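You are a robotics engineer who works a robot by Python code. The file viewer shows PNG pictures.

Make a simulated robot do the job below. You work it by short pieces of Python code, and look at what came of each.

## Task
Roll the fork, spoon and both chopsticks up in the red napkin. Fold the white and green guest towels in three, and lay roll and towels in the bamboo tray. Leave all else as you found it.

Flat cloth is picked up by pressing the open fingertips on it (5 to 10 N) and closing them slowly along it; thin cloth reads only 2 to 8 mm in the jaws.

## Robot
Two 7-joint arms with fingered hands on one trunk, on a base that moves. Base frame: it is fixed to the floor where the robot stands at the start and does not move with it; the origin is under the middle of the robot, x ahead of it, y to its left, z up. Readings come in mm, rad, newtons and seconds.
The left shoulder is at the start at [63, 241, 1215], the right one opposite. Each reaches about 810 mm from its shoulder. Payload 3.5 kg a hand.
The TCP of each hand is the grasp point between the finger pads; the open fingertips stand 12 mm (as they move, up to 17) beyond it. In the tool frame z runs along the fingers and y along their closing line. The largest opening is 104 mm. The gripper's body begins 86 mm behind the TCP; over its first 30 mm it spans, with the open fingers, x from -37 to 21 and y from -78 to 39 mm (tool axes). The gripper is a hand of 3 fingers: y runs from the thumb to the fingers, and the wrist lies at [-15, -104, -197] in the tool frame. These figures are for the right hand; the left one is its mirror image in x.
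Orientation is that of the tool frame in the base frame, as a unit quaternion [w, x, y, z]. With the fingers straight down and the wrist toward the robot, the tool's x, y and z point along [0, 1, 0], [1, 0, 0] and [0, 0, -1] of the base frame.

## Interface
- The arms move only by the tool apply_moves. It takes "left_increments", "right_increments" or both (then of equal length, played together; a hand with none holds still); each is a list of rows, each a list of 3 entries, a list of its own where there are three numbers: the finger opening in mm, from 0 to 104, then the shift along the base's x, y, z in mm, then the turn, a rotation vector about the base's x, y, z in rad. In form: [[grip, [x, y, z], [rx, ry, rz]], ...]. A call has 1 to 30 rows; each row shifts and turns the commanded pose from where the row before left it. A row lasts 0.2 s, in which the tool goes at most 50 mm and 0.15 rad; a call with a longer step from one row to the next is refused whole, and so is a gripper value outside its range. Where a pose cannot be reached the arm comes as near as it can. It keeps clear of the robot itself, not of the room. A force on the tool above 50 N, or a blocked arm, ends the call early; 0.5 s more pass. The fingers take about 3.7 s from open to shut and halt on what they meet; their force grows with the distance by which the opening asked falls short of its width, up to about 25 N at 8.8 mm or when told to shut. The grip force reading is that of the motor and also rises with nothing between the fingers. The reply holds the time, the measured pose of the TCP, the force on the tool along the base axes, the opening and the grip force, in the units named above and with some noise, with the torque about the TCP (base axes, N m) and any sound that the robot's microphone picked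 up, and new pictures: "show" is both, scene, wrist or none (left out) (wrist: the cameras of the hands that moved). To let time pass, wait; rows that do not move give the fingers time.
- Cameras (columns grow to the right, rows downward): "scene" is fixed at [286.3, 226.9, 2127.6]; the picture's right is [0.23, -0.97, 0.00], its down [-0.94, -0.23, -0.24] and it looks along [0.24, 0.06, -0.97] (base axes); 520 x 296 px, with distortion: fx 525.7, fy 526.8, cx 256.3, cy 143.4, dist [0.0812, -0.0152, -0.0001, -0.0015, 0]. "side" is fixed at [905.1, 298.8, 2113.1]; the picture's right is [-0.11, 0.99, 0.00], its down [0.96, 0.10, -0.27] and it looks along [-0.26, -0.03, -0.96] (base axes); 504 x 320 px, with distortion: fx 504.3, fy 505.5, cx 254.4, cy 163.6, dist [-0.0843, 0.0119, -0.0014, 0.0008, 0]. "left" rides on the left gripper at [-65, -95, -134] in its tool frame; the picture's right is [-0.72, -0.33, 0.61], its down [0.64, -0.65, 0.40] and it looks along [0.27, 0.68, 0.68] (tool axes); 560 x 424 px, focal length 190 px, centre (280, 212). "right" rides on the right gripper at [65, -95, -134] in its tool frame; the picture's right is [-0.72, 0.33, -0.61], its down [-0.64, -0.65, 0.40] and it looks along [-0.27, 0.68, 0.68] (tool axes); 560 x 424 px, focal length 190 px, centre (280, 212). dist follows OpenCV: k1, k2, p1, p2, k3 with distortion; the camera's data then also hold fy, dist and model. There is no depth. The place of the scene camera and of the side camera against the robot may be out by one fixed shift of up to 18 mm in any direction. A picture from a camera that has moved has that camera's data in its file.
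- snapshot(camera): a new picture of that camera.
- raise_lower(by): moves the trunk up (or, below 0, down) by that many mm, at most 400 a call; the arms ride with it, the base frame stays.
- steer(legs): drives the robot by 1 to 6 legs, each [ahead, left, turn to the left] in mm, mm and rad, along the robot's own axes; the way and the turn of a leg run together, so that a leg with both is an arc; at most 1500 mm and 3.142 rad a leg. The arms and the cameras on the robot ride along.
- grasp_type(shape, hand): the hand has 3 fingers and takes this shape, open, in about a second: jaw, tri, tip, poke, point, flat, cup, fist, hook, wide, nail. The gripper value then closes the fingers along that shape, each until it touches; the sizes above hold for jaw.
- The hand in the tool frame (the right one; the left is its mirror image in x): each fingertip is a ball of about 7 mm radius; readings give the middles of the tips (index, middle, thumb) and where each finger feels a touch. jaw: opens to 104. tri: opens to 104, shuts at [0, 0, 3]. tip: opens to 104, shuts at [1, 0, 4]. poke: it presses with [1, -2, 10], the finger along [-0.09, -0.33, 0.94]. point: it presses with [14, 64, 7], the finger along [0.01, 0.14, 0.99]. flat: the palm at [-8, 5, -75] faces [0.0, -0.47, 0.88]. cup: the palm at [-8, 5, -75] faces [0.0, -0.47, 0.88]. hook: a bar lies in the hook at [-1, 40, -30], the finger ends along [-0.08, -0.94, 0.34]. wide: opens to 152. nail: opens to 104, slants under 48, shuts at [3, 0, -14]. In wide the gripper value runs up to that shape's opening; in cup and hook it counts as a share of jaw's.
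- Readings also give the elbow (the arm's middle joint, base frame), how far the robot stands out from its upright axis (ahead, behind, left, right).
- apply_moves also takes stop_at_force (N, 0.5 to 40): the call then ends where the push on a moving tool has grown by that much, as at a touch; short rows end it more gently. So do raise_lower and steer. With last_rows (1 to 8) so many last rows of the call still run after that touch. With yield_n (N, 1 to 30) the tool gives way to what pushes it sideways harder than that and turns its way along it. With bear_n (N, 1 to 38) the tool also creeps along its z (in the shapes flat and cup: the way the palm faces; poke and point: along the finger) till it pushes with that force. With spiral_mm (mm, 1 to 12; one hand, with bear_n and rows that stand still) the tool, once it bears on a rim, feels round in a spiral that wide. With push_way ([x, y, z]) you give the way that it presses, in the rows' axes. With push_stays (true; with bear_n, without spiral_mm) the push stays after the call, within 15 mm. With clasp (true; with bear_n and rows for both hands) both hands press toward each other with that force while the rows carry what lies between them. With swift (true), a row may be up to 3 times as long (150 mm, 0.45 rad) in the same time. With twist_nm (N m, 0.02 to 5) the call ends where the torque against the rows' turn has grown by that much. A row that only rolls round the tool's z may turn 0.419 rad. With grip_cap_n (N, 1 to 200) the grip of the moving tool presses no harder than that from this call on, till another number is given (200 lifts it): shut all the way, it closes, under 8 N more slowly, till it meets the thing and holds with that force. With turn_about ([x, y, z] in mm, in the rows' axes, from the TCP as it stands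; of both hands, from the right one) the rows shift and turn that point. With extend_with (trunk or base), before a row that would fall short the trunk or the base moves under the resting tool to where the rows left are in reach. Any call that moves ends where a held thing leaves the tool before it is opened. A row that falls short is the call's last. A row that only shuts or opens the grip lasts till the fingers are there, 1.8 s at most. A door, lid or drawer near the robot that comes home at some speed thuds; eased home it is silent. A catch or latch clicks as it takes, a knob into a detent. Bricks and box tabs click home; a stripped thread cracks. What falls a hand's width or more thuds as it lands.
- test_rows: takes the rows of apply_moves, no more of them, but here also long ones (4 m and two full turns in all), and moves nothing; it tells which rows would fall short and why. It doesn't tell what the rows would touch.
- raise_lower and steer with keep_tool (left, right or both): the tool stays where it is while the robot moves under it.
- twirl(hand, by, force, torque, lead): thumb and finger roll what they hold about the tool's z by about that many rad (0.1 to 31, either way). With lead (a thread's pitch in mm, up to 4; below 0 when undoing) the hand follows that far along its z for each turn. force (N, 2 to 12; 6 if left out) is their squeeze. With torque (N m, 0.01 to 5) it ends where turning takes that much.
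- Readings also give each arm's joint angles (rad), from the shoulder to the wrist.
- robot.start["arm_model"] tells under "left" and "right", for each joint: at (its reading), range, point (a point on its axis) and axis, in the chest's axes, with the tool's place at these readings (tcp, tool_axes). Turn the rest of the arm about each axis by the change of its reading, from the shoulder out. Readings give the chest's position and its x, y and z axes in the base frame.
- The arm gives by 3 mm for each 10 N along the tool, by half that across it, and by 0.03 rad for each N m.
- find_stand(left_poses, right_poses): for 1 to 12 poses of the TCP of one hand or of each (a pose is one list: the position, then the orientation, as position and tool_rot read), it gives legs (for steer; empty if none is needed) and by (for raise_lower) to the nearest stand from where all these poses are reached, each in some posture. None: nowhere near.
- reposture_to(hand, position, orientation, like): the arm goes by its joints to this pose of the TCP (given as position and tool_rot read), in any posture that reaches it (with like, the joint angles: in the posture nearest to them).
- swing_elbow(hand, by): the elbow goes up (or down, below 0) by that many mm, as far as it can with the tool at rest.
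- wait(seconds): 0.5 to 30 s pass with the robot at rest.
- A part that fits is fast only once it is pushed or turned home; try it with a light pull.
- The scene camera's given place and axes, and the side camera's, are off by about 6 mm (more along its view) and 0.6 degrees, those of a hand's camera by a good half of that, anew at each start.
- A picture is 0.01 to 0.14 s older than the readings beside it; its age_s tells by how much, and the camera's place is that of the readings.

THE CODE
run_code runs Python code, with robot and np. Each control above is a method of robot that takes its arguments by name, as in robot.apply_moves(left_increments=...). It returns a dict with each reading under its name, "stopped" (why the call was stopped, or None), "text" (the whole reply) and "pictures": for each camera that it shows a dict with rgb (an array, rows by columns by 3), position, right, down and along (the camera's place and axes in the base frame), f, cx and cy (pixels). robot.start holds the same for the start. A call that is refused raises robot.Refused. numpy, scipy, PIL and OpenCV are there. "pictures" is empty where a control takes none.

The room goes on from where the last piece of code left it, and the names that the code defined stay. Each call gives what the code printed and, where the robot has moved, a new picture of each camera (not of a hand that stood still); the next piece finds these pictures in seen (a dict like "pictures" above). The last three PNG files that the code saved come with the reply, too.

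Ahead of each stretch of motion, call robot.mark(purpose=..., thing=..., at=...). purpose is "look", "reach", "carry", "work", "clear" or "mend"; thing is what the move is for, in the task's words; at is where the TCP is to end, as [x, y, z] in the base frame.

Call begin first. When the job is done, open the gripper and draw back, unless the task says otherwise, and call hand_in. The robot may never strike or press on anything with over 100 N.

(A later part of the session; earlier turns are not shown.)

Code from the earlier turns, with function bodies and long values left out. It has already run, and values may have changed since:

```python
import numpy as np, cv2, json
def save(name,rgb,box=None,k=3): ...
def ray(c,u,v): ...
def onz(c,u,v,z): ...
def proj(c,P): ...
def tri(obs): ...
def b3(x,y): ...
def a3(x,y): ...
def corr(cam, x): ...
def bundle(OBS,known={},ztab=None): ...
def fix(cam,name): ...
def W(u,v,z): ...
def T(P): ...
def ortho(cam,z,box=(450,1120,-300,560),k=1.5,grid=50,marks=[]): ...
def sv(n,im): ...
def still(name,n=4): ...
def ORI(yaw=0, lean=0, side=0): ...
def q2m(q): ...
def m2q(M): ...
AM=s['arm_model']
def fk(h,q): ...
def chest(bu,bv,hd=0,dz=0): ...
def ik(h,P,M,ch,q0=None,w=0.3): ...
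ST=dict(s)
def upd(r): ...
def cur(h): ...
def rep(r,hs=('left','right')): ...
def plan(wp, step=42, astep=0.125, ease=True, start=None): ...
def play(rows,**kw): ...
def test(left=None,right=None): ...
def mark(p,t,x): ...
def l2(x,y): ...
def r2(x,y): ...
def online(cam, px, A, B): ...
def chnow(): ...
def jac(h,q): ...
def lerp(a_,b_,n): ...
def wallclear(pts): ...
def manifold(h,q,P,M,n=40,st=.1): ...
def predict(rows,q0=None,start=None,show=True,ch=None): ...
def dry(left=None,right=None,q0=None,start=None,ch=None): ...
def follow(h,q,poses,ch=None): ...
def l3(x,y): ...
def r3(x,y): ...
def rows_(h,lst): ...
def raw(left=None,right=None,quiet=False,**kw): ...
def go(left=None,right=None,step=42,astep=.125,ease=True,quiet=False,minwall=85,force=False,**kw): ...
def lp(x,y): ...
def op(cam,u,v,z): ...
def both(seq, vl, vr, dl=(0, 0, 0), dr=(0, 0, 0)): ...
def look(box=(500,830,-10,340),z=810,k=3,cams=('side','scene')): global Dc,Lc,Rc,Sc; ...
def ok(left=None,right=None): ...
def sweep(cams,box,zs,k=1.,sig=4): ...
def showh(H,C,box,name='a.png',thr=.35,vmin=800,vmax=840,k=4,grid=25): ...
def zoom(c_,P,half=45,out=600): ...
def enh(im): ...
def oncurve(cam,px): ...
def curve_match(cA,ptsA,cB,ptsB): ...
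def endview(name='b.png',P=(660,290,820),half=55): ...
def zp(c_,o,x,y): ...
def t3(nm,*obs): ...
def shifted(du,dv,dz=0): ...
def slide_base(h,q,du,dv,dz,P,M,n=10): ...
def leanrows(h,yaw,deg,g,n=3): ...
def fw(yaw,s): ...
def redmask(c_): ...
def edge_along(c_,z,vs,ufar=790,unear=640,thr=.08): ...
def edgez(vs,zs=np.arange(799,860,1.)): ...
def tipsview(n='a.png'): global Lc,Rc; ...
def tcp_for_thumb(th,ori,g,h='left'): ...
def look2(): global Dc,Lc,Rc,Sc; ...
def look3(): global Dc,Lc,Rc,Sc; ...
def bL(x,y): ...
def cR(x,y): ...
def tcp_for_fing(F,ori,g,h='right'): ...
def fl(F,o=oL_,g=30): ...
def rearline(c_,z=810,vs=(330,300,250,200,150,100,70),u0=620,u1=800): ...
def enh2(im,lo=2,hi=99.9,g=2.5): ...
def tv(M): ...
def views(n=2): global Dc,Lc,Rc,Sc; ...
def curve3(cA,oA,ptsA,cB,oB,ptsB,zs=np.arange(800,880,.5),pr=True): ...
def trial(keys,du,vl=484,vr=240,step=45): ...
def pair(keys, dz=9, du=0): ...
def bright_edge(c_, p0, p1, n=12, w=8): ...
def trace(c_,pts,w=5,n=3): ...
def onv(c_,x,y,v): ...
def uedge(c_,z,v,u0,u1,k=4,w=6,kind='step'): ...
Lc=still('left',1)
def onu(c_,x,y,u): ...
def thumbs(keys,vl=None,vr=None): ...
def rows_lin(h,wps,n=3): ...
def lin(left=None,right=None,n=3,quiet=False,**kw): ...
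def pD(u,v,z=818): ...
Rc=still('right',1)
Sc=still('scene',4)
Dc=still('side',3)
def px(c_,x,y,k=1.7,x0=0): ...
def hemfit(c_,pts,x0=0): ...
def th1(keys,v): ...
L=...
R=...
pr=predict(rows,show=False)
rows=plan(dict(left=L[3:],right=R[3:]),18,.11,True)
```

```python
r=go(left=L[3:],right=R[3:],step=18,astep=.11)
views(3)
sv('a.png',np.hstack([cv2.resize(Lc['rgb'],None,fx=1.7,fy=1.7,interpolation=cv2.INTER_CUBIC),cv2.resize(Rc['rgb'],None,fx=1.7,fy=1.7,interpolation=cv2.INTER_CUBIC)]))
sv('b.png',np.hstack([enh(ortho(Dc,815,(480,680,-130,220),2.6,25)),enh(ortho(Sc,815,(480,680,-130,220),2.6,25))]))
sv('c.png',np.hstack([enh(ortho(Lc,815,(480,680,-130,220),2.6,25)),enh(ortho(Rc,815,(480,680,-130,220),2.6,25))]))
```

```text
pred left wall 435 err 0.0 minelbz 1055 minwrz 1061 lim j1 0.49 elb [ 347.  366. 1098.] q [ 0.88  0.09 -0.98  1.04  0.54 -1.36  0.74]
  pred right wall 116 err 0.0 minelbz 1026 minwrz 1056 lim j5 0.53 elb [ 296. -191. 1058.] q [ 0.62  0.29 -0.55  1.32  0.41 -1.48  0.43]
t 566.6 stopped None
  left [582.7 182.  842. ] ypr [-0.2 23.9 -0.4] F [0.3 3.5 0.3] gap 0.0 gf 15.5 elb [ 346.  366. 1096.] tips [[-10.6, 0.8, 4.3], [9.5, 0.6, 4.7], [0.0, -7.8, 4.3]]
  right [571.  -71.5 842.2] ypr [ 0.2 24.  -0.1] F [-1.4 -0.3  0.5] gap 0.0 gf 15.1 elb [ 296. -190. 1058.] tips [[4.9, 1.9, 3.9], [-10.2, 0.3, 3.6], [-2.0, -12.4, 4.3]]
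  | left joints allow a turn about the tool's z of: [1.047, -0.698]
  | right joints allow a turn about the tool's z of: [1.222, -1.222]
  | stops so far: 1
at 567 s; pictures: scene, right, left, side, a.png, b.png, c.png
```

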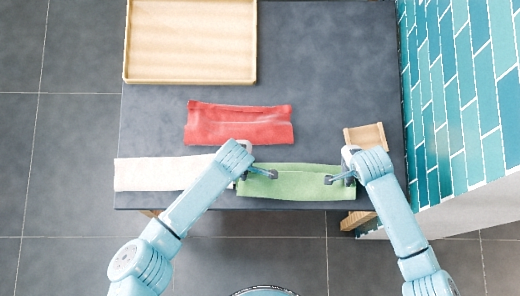

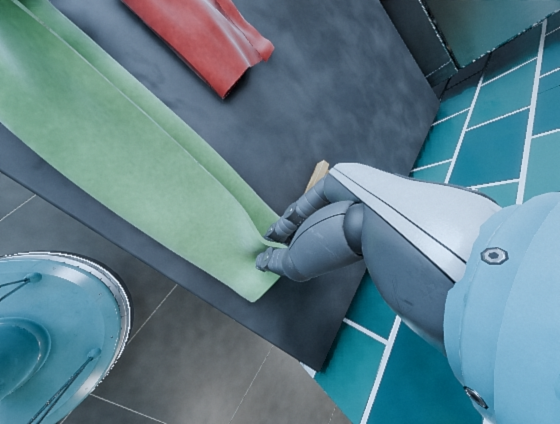

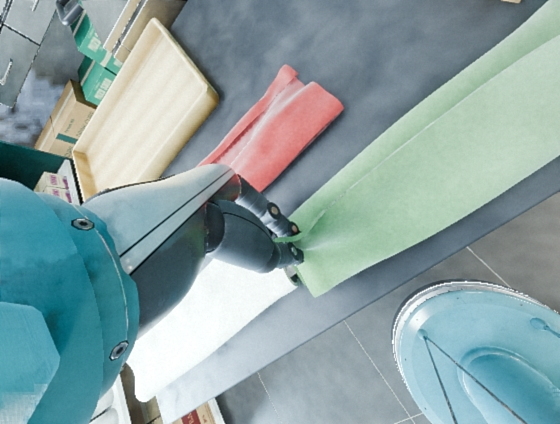

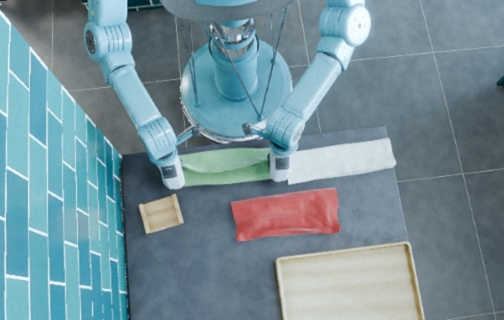

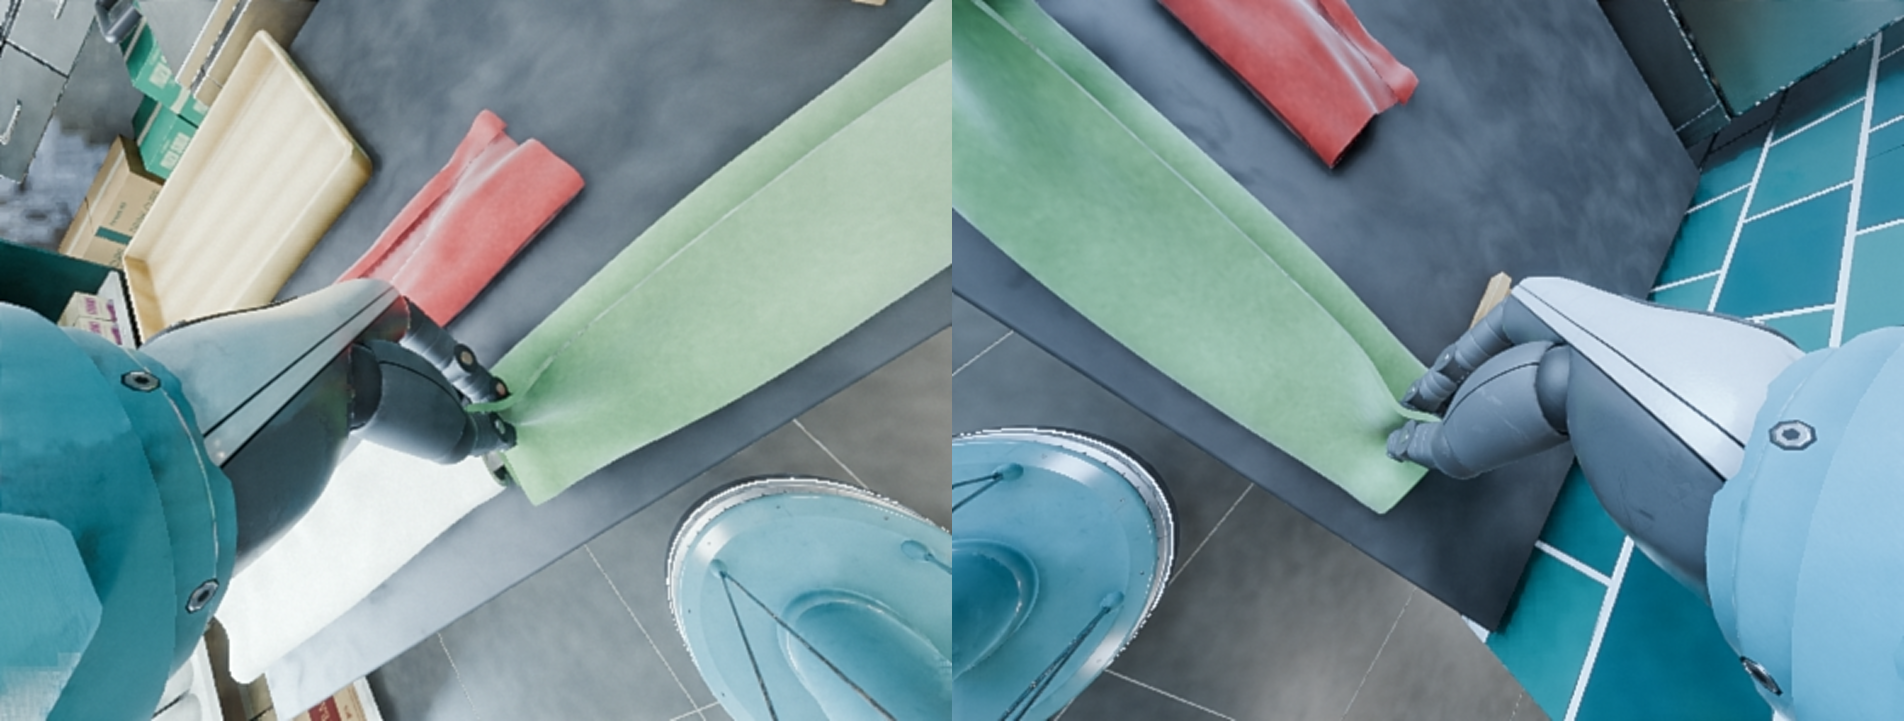

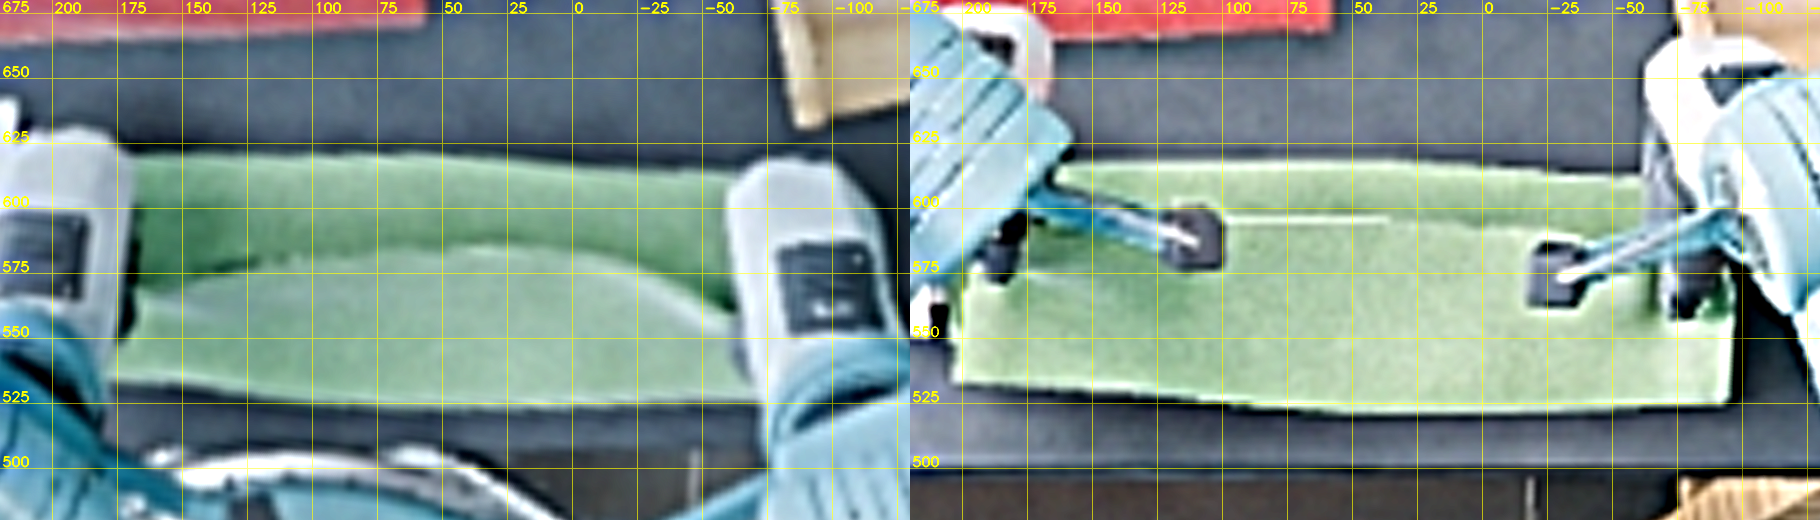

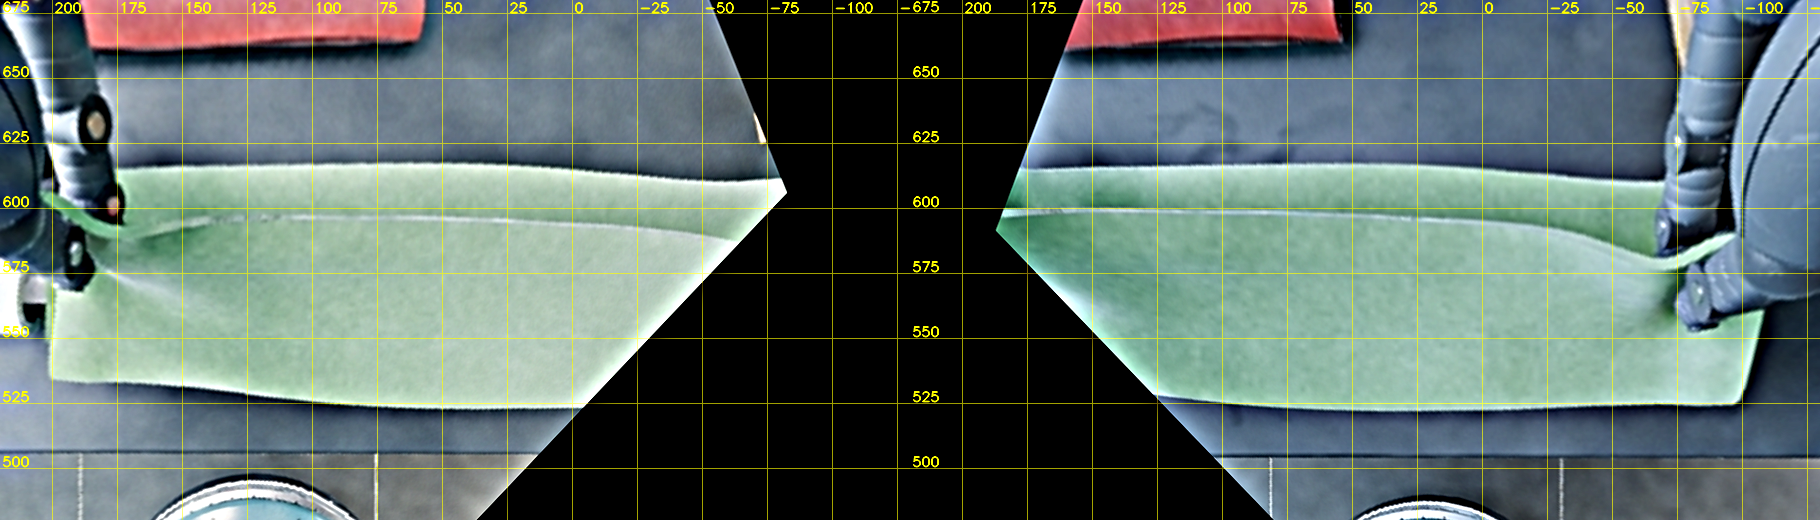

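```python
mark('work','green guest towel',(594,183,838))
r=go(left=[((594,183,838),(0,26,0),0)],right=[((586,-72.5,838),(0,26,0),0)],step=8)
views(3)
sv('b.png',np.hstack([enh(ortho(Dc,815,(480,680,-130,220),2.6,25)),enh(ortho(Sc,815,(480,680,-130,220),2.6,25))]))
sv('c.png',np.hstack([enh(ortho(Lc,815,(480,680,-130,220),2.6,25)),enh(ortho(Rc,815,(480,680,-130,220),2.6,25))]))
```

```text
pred left wall 436 err 0.3 minelbz 1098 minwrz 1061 lim j1 0.43 elb [ 356.  349. 1109.] q [ 0.92  0.03 -0.95  0.88  0.56 -1.33  0.67]
  pred right wall 114 err 0.2 minelbz 1060 minwrz 1061 lim j5 0.53 elb [ 314. -179. 1069.] q [ 0.69  0.25 -0.54  1.17  0.42 -1.46  0.38]
t 567.8 stopped None
  left [593.9 182.5 838.2] ypr [-0.1 25.9 -0. ] F [0.  3.1 0.7] gap 0.0 gf 15.6 elb [ 356.  349. 1109.] tips [[-10.6, 0.8, 4.3], [9.5, 0.6, 4.7], [0.0, -7.8, 4.3]]
  right [586.5 -72.5 837.6] ypr [-0.3 25.8 -0.1] F [-1.4 -0.2  0.3] gap 0.0 gf 15.1 elb [ 313. -179. 1068.] tips [[4.9, 1.9, 3.9], [-10.2, 0.3, 3.6], [-2.0, -12.4, 4.3]]
  | left joints allow a turn about the tool's z of: [0.873, -0.524]
  | right joints allow a turn about the tool's z of: [1.047, -1.047]
  | stops so far: 1
at 568 s; pictures: scene, right, left, side, b.png, c.png
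```

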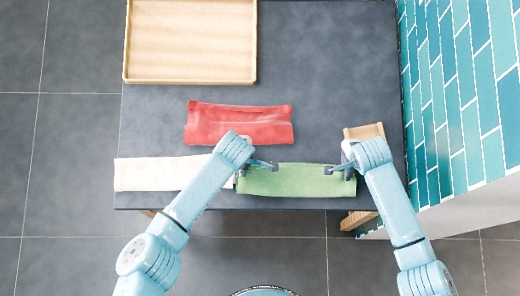

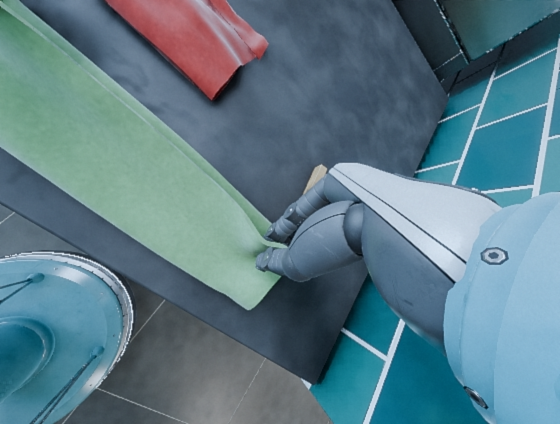

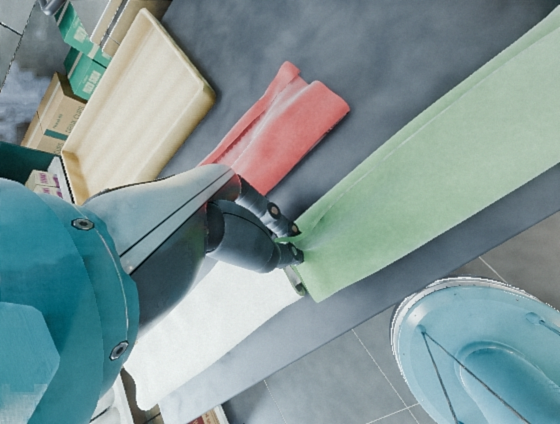

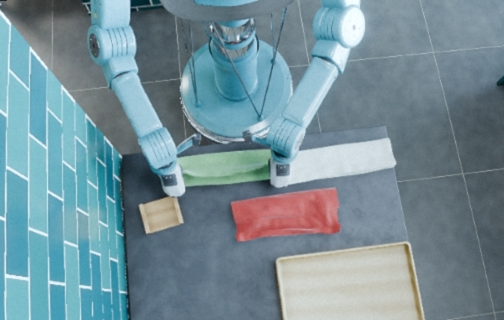

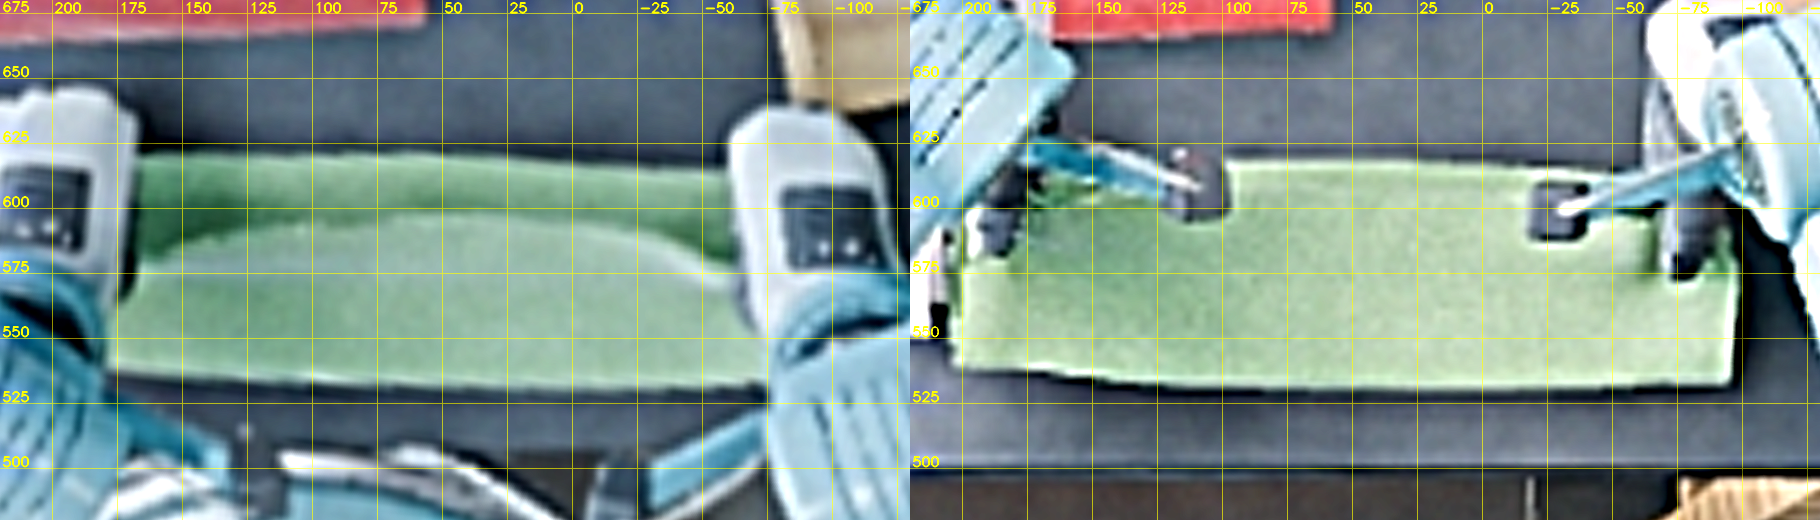

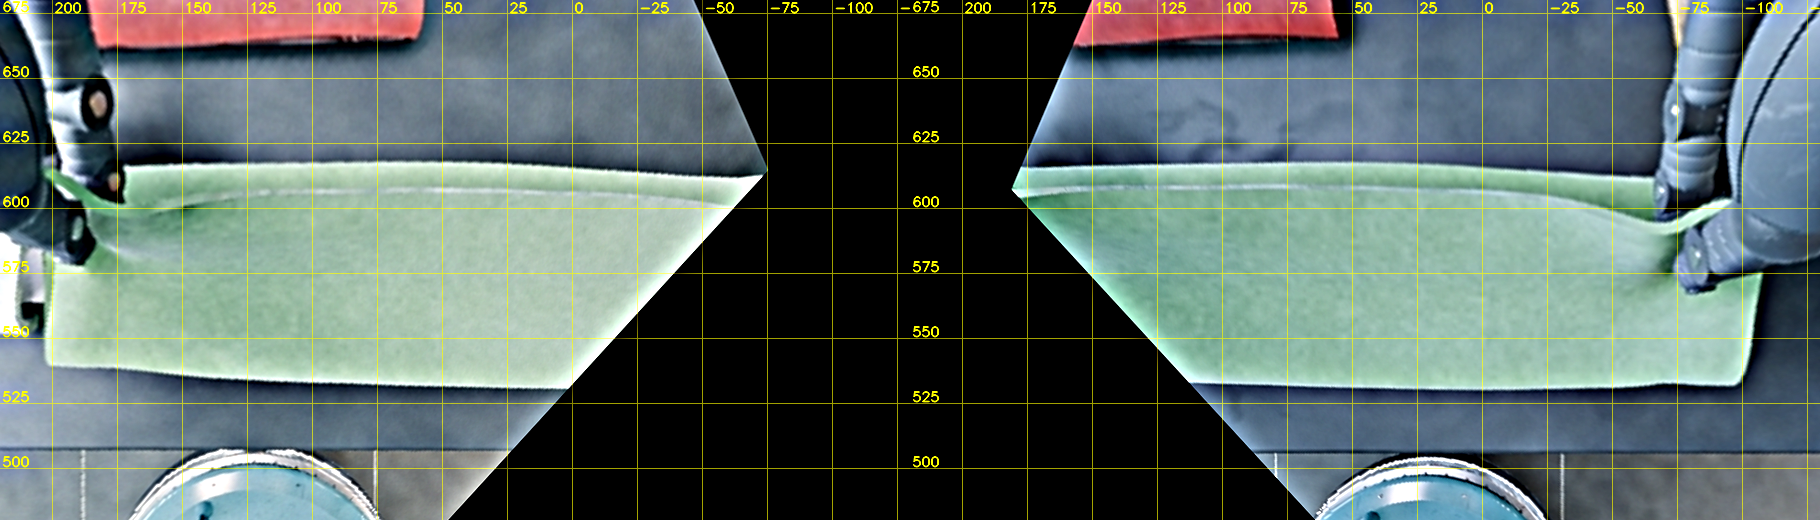

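```python
mark('clear','green guest towel',(630,183,870))
rel=[(8,(1,0,1)),(16,(2,0,1)),(22,(3,0,1)),(24,(8,0,1)),(24,(10,0,3)),(24,(8,0,10)),(24,(4,0,14))]
r=raw(left=rel,right=rel)
views(3)
sv('b.png',np.hstack([enh(ortho(Dc,815,(480,820,-130,380),1.8,25)),enh(ortho(Sc,815,(480,820,-130,380),1.8,25))]))
sv('c.png',np.hstack([enh(ortho(Lc,815,(480,820,-130,380),1.8,25)),enh(ortho(Rc,815,(480,820,-130,380),1.8,25))]))
sv('a.png',np.hstack([cv2.resize(Lc['rgb'],None,fx=1.7,fy=1.7,interpolation=cv2.INTER_CUBIC),cv2.resize(Rc['rgb'],None,fx=1.7,fy=1.7,interpolation=cv2.INTER_CUBIC)]))
```

```text
t 569.7 stopped None
  left [630.5 182.6 869. ] ypr [-0.  25.8  0. ] F [ 0.9  3.3 -0.6] gap 23.8 gf 0.0 elb [ 384.  329. 1156.] tips [[-5.4, 19.3, 4.4], [10.7, 19.6, 4.4], [0.4, -20.1, 3.1]]
  right [622.6 -72.5 868.3] ypr [-0.3 25.8 -0.1] F [-1.6  0.1  0.2] gap 25.5 gf 0.1 elb [ 345. -165. 1097.] tips [[6.3, 18.7, 4.5], [-11.1, 19.1, 4.4], [-0.1, -19.9, 2.8]]
  | left joints allow a turn about the tool's z of: [0.524, -0.349]
  | right joints allow a turn about the tool's z of: [0.873, -0.698]
  | stops so far: 1
at 570 s; pictures: scene, right, left, side, b.png, c.png, a.png
```

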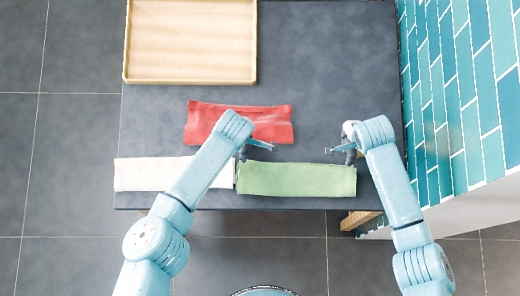

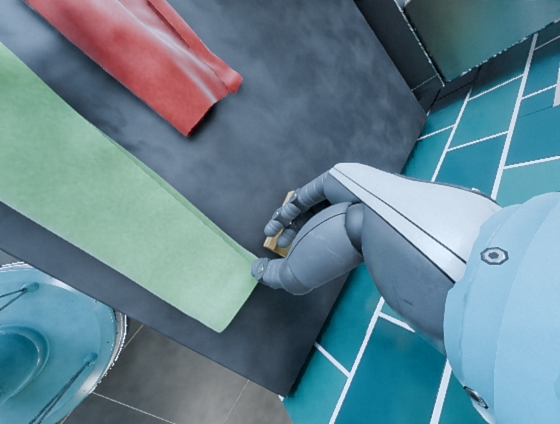

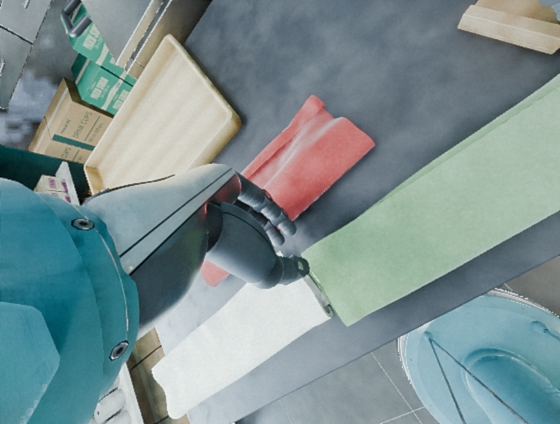

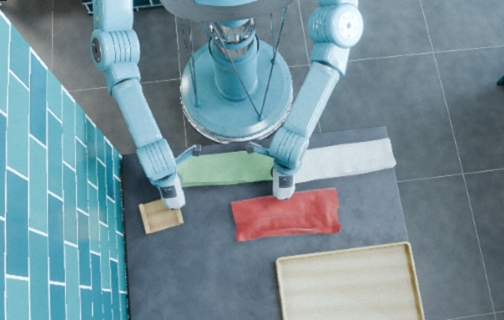

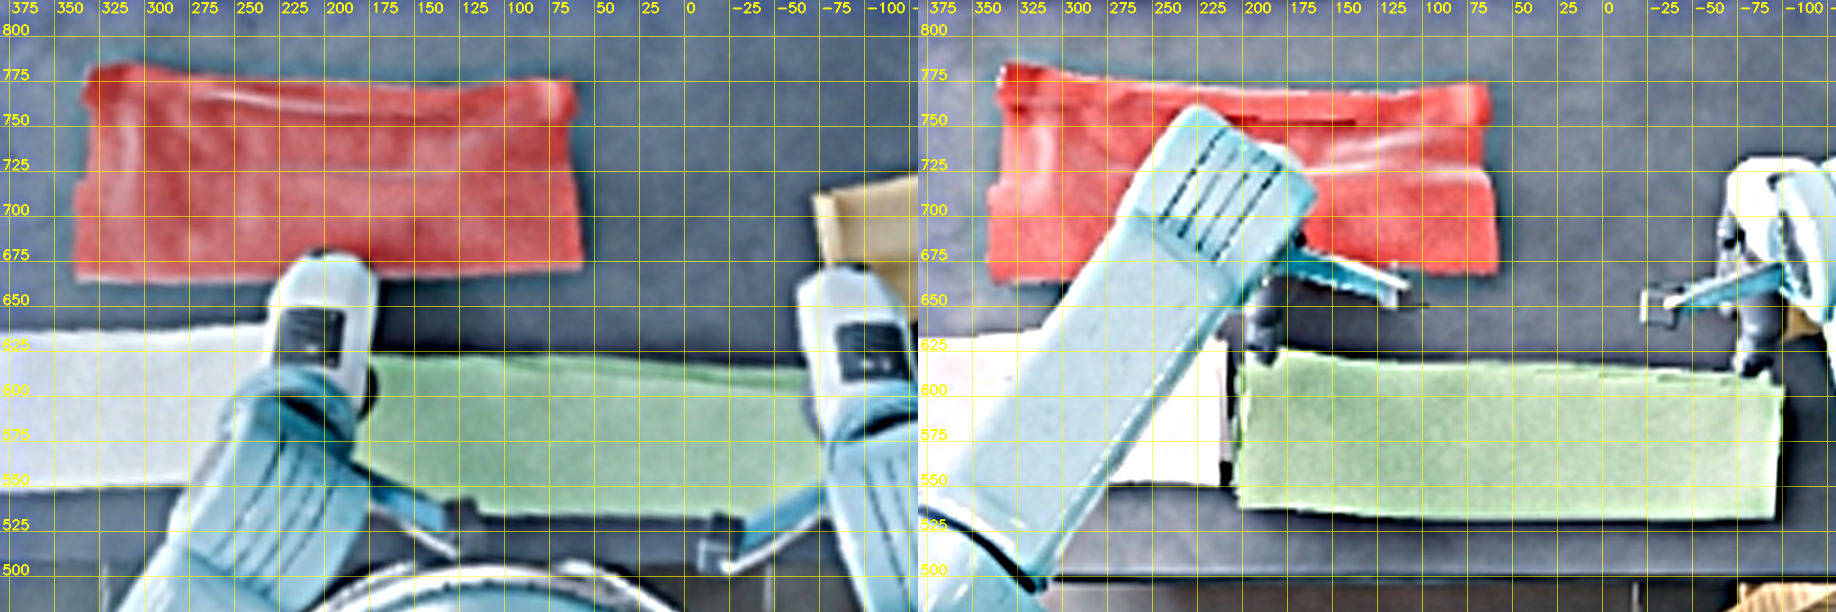

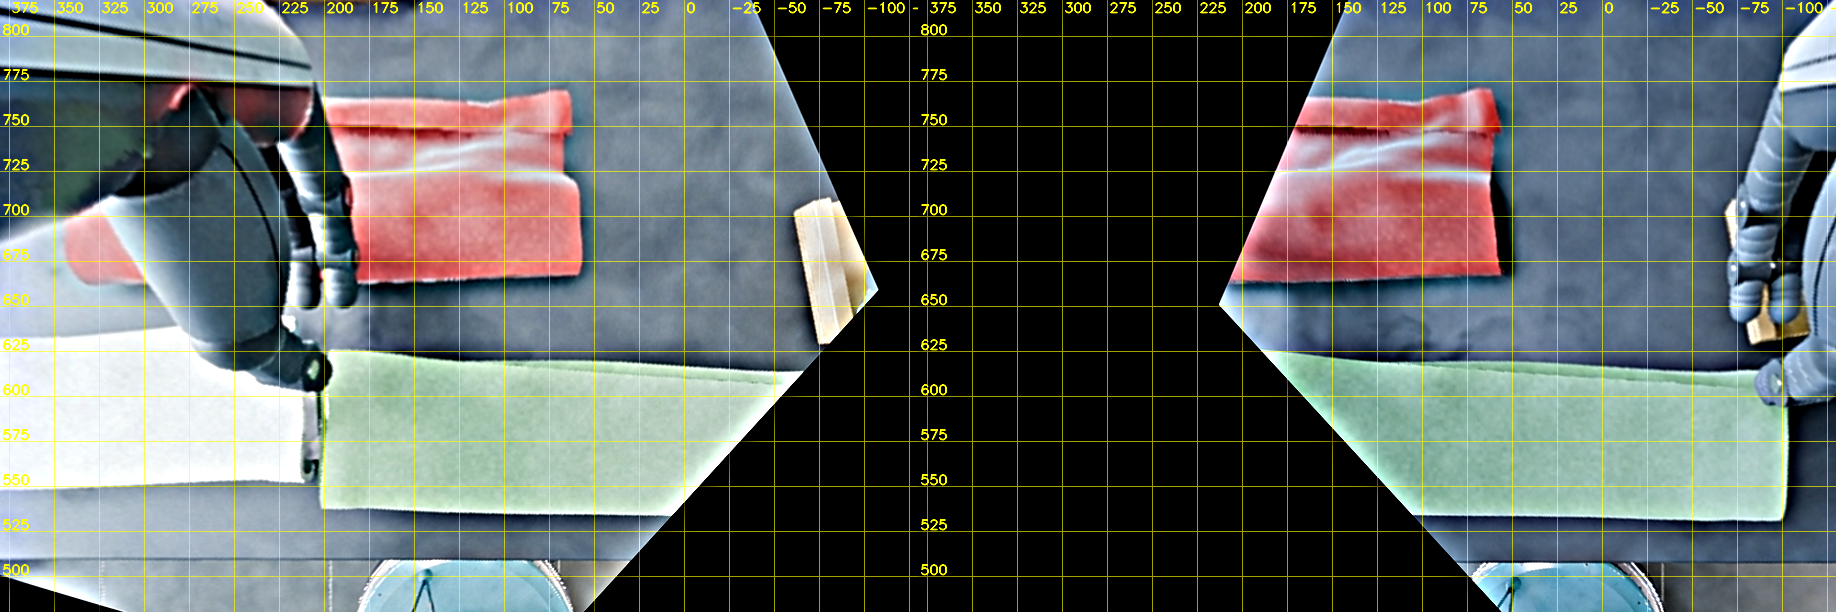

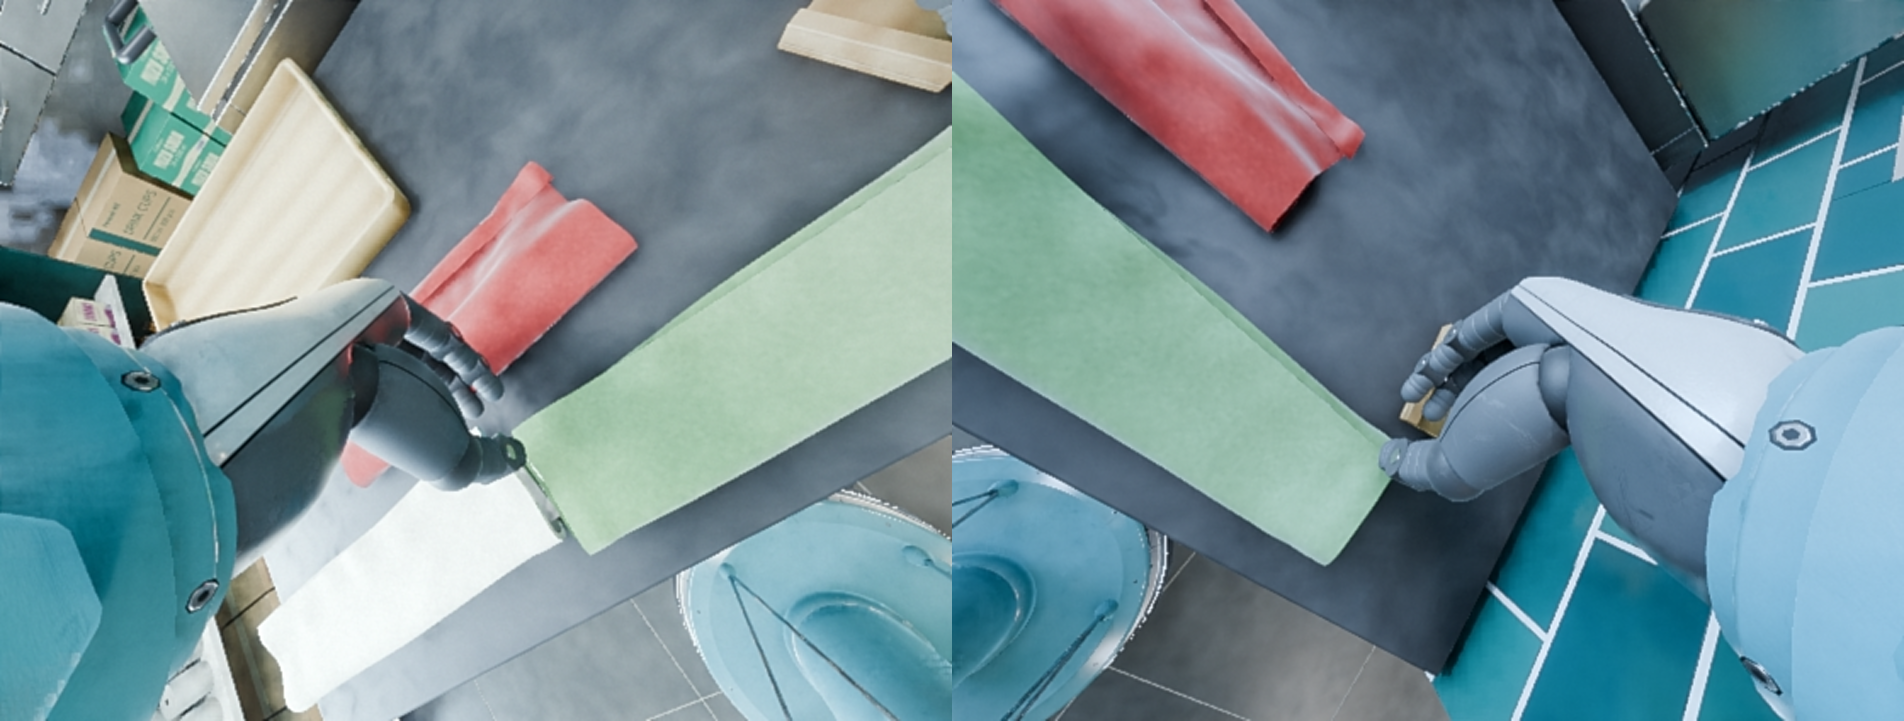

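```python
sv('a.png',np.hstack([enh(ortho(Dc,829,(790,1100,130,530),2.2,25)),enh(ortho(Sc,829,(790,1100,130,530),2.2,25))]))
a,oa=zoom(Rc,(715,65,812),36,800);b,ob=zoom(Lc,(715,70,812),36,800)
sv('b.png',np.hstack([enh(b),enh(a)]))
L=[((665,250,885),(0,12,0),76),((696,328,862),(0,0,0),76),((696,328,842),(0,0,0),76)]
R=[((661,-5,885),(0,12,0),76),((697,70,862),(0,0,0),76),((697,70,842),(0,0,0),76)]
rows=plan(dict(left=L,right=R),30,.11,True);predict(rows);print(len(rows['left_increments']),robot.test_rows(**rows)['text'])
print({k:ST[k] for k in ST if k.startswith(('trunk','robot','stands','chest'))})
```

```text
pred left wall 447 err 0.2 minelbz 1118 minwrz 1039 lim j1 0.43 elb [ 346.  451. 1118.] q [ 0.94  0.38 -1.1   0.97  0.53 -0.8   0.71]
  pred right wall 118 err 0.0 minelbz 1092 minwrz 1039 lim j1 0.31 elb [ 351.  -70. 1104.] q [ 0.87 -0.1  -0.7   0.7   0.03 -0.89  0.69]
9 every row is in reach
left fingertips at the last pose, as now bent (base frame): [[621.0, 478.0, 838.0], [617.0, 495.0, 838.0], [582.0, 475.0, 839.0]]
right fingertips at the last pose, as now bent (base frame): [[679.0, 238.0, 838.0], [683.0, 222.0, 838.0], [643.0, 224.0, 839.0]]
{'trunk travel left (down, up)': [-390.0, 364.0], 'robot x, y, heading': [43.7, 136.9, 0.242], 'stands out': [630.0, 240.0, 300.0, 360.0], 'chest position': [67.9, 140.4, 1296.2], 'chest axes': [[0.969, 0.2378, -0.0667], [-0.2383, 0.9712, 0.0], [0.0647, 0.0159, 0.9978]]}
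at 570 s; pictures: scene, side, a.png, b.png
```

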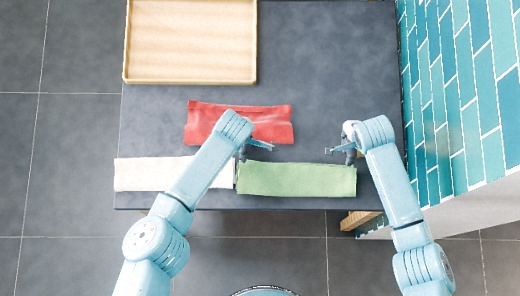

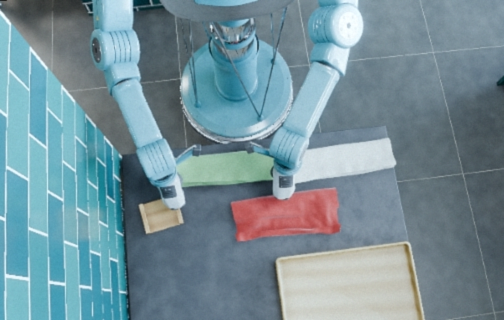

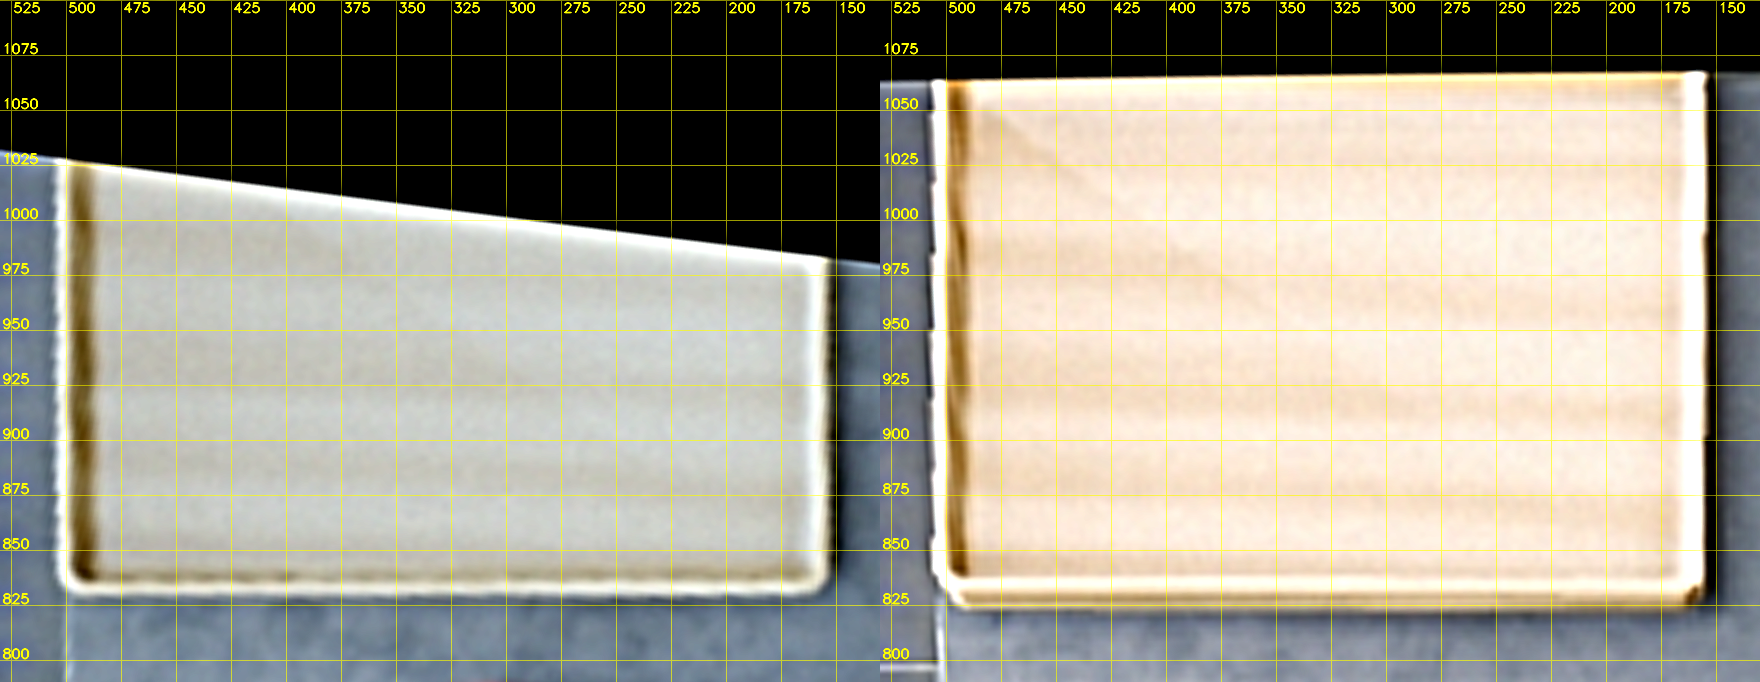

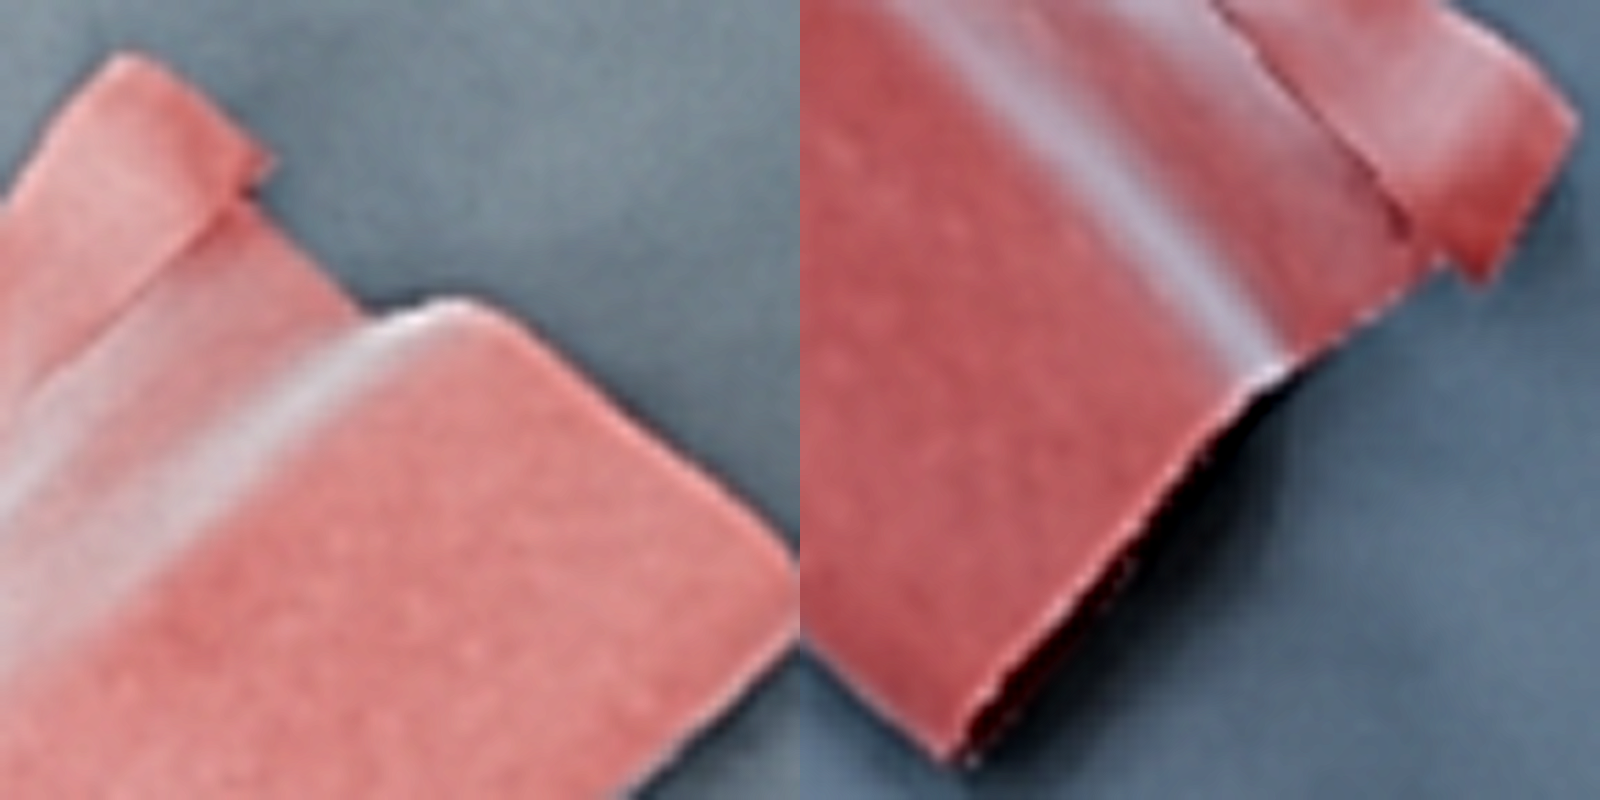

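```python
Rc=still('right',12)
a,oa=zoom(Rc,(695,62,812),22,900)
g=(np.clip(a/110.,0,1)**.55*255).astype(np.uint8)
Sc=still('scene',8);Dc=still('side',8)
sv('a.png',np.hstack([a,g]))
sv('b.png',np.hstack([enh(ortho(Dc,812,(640,800,290,370),5,10)),enh(ortho(Sc,812,(640,800,290,370),5,10)),enh(ortho(Dc,812,(640,800,30,110),5,10)),enh(ortho(Sc,812,(640,800,30,110),5,10))]))
print(T(Rc['position']))
```

```text
[ 597.66  -10.5  1029.14]
at 570 s; pictures: a.png, b.png
```

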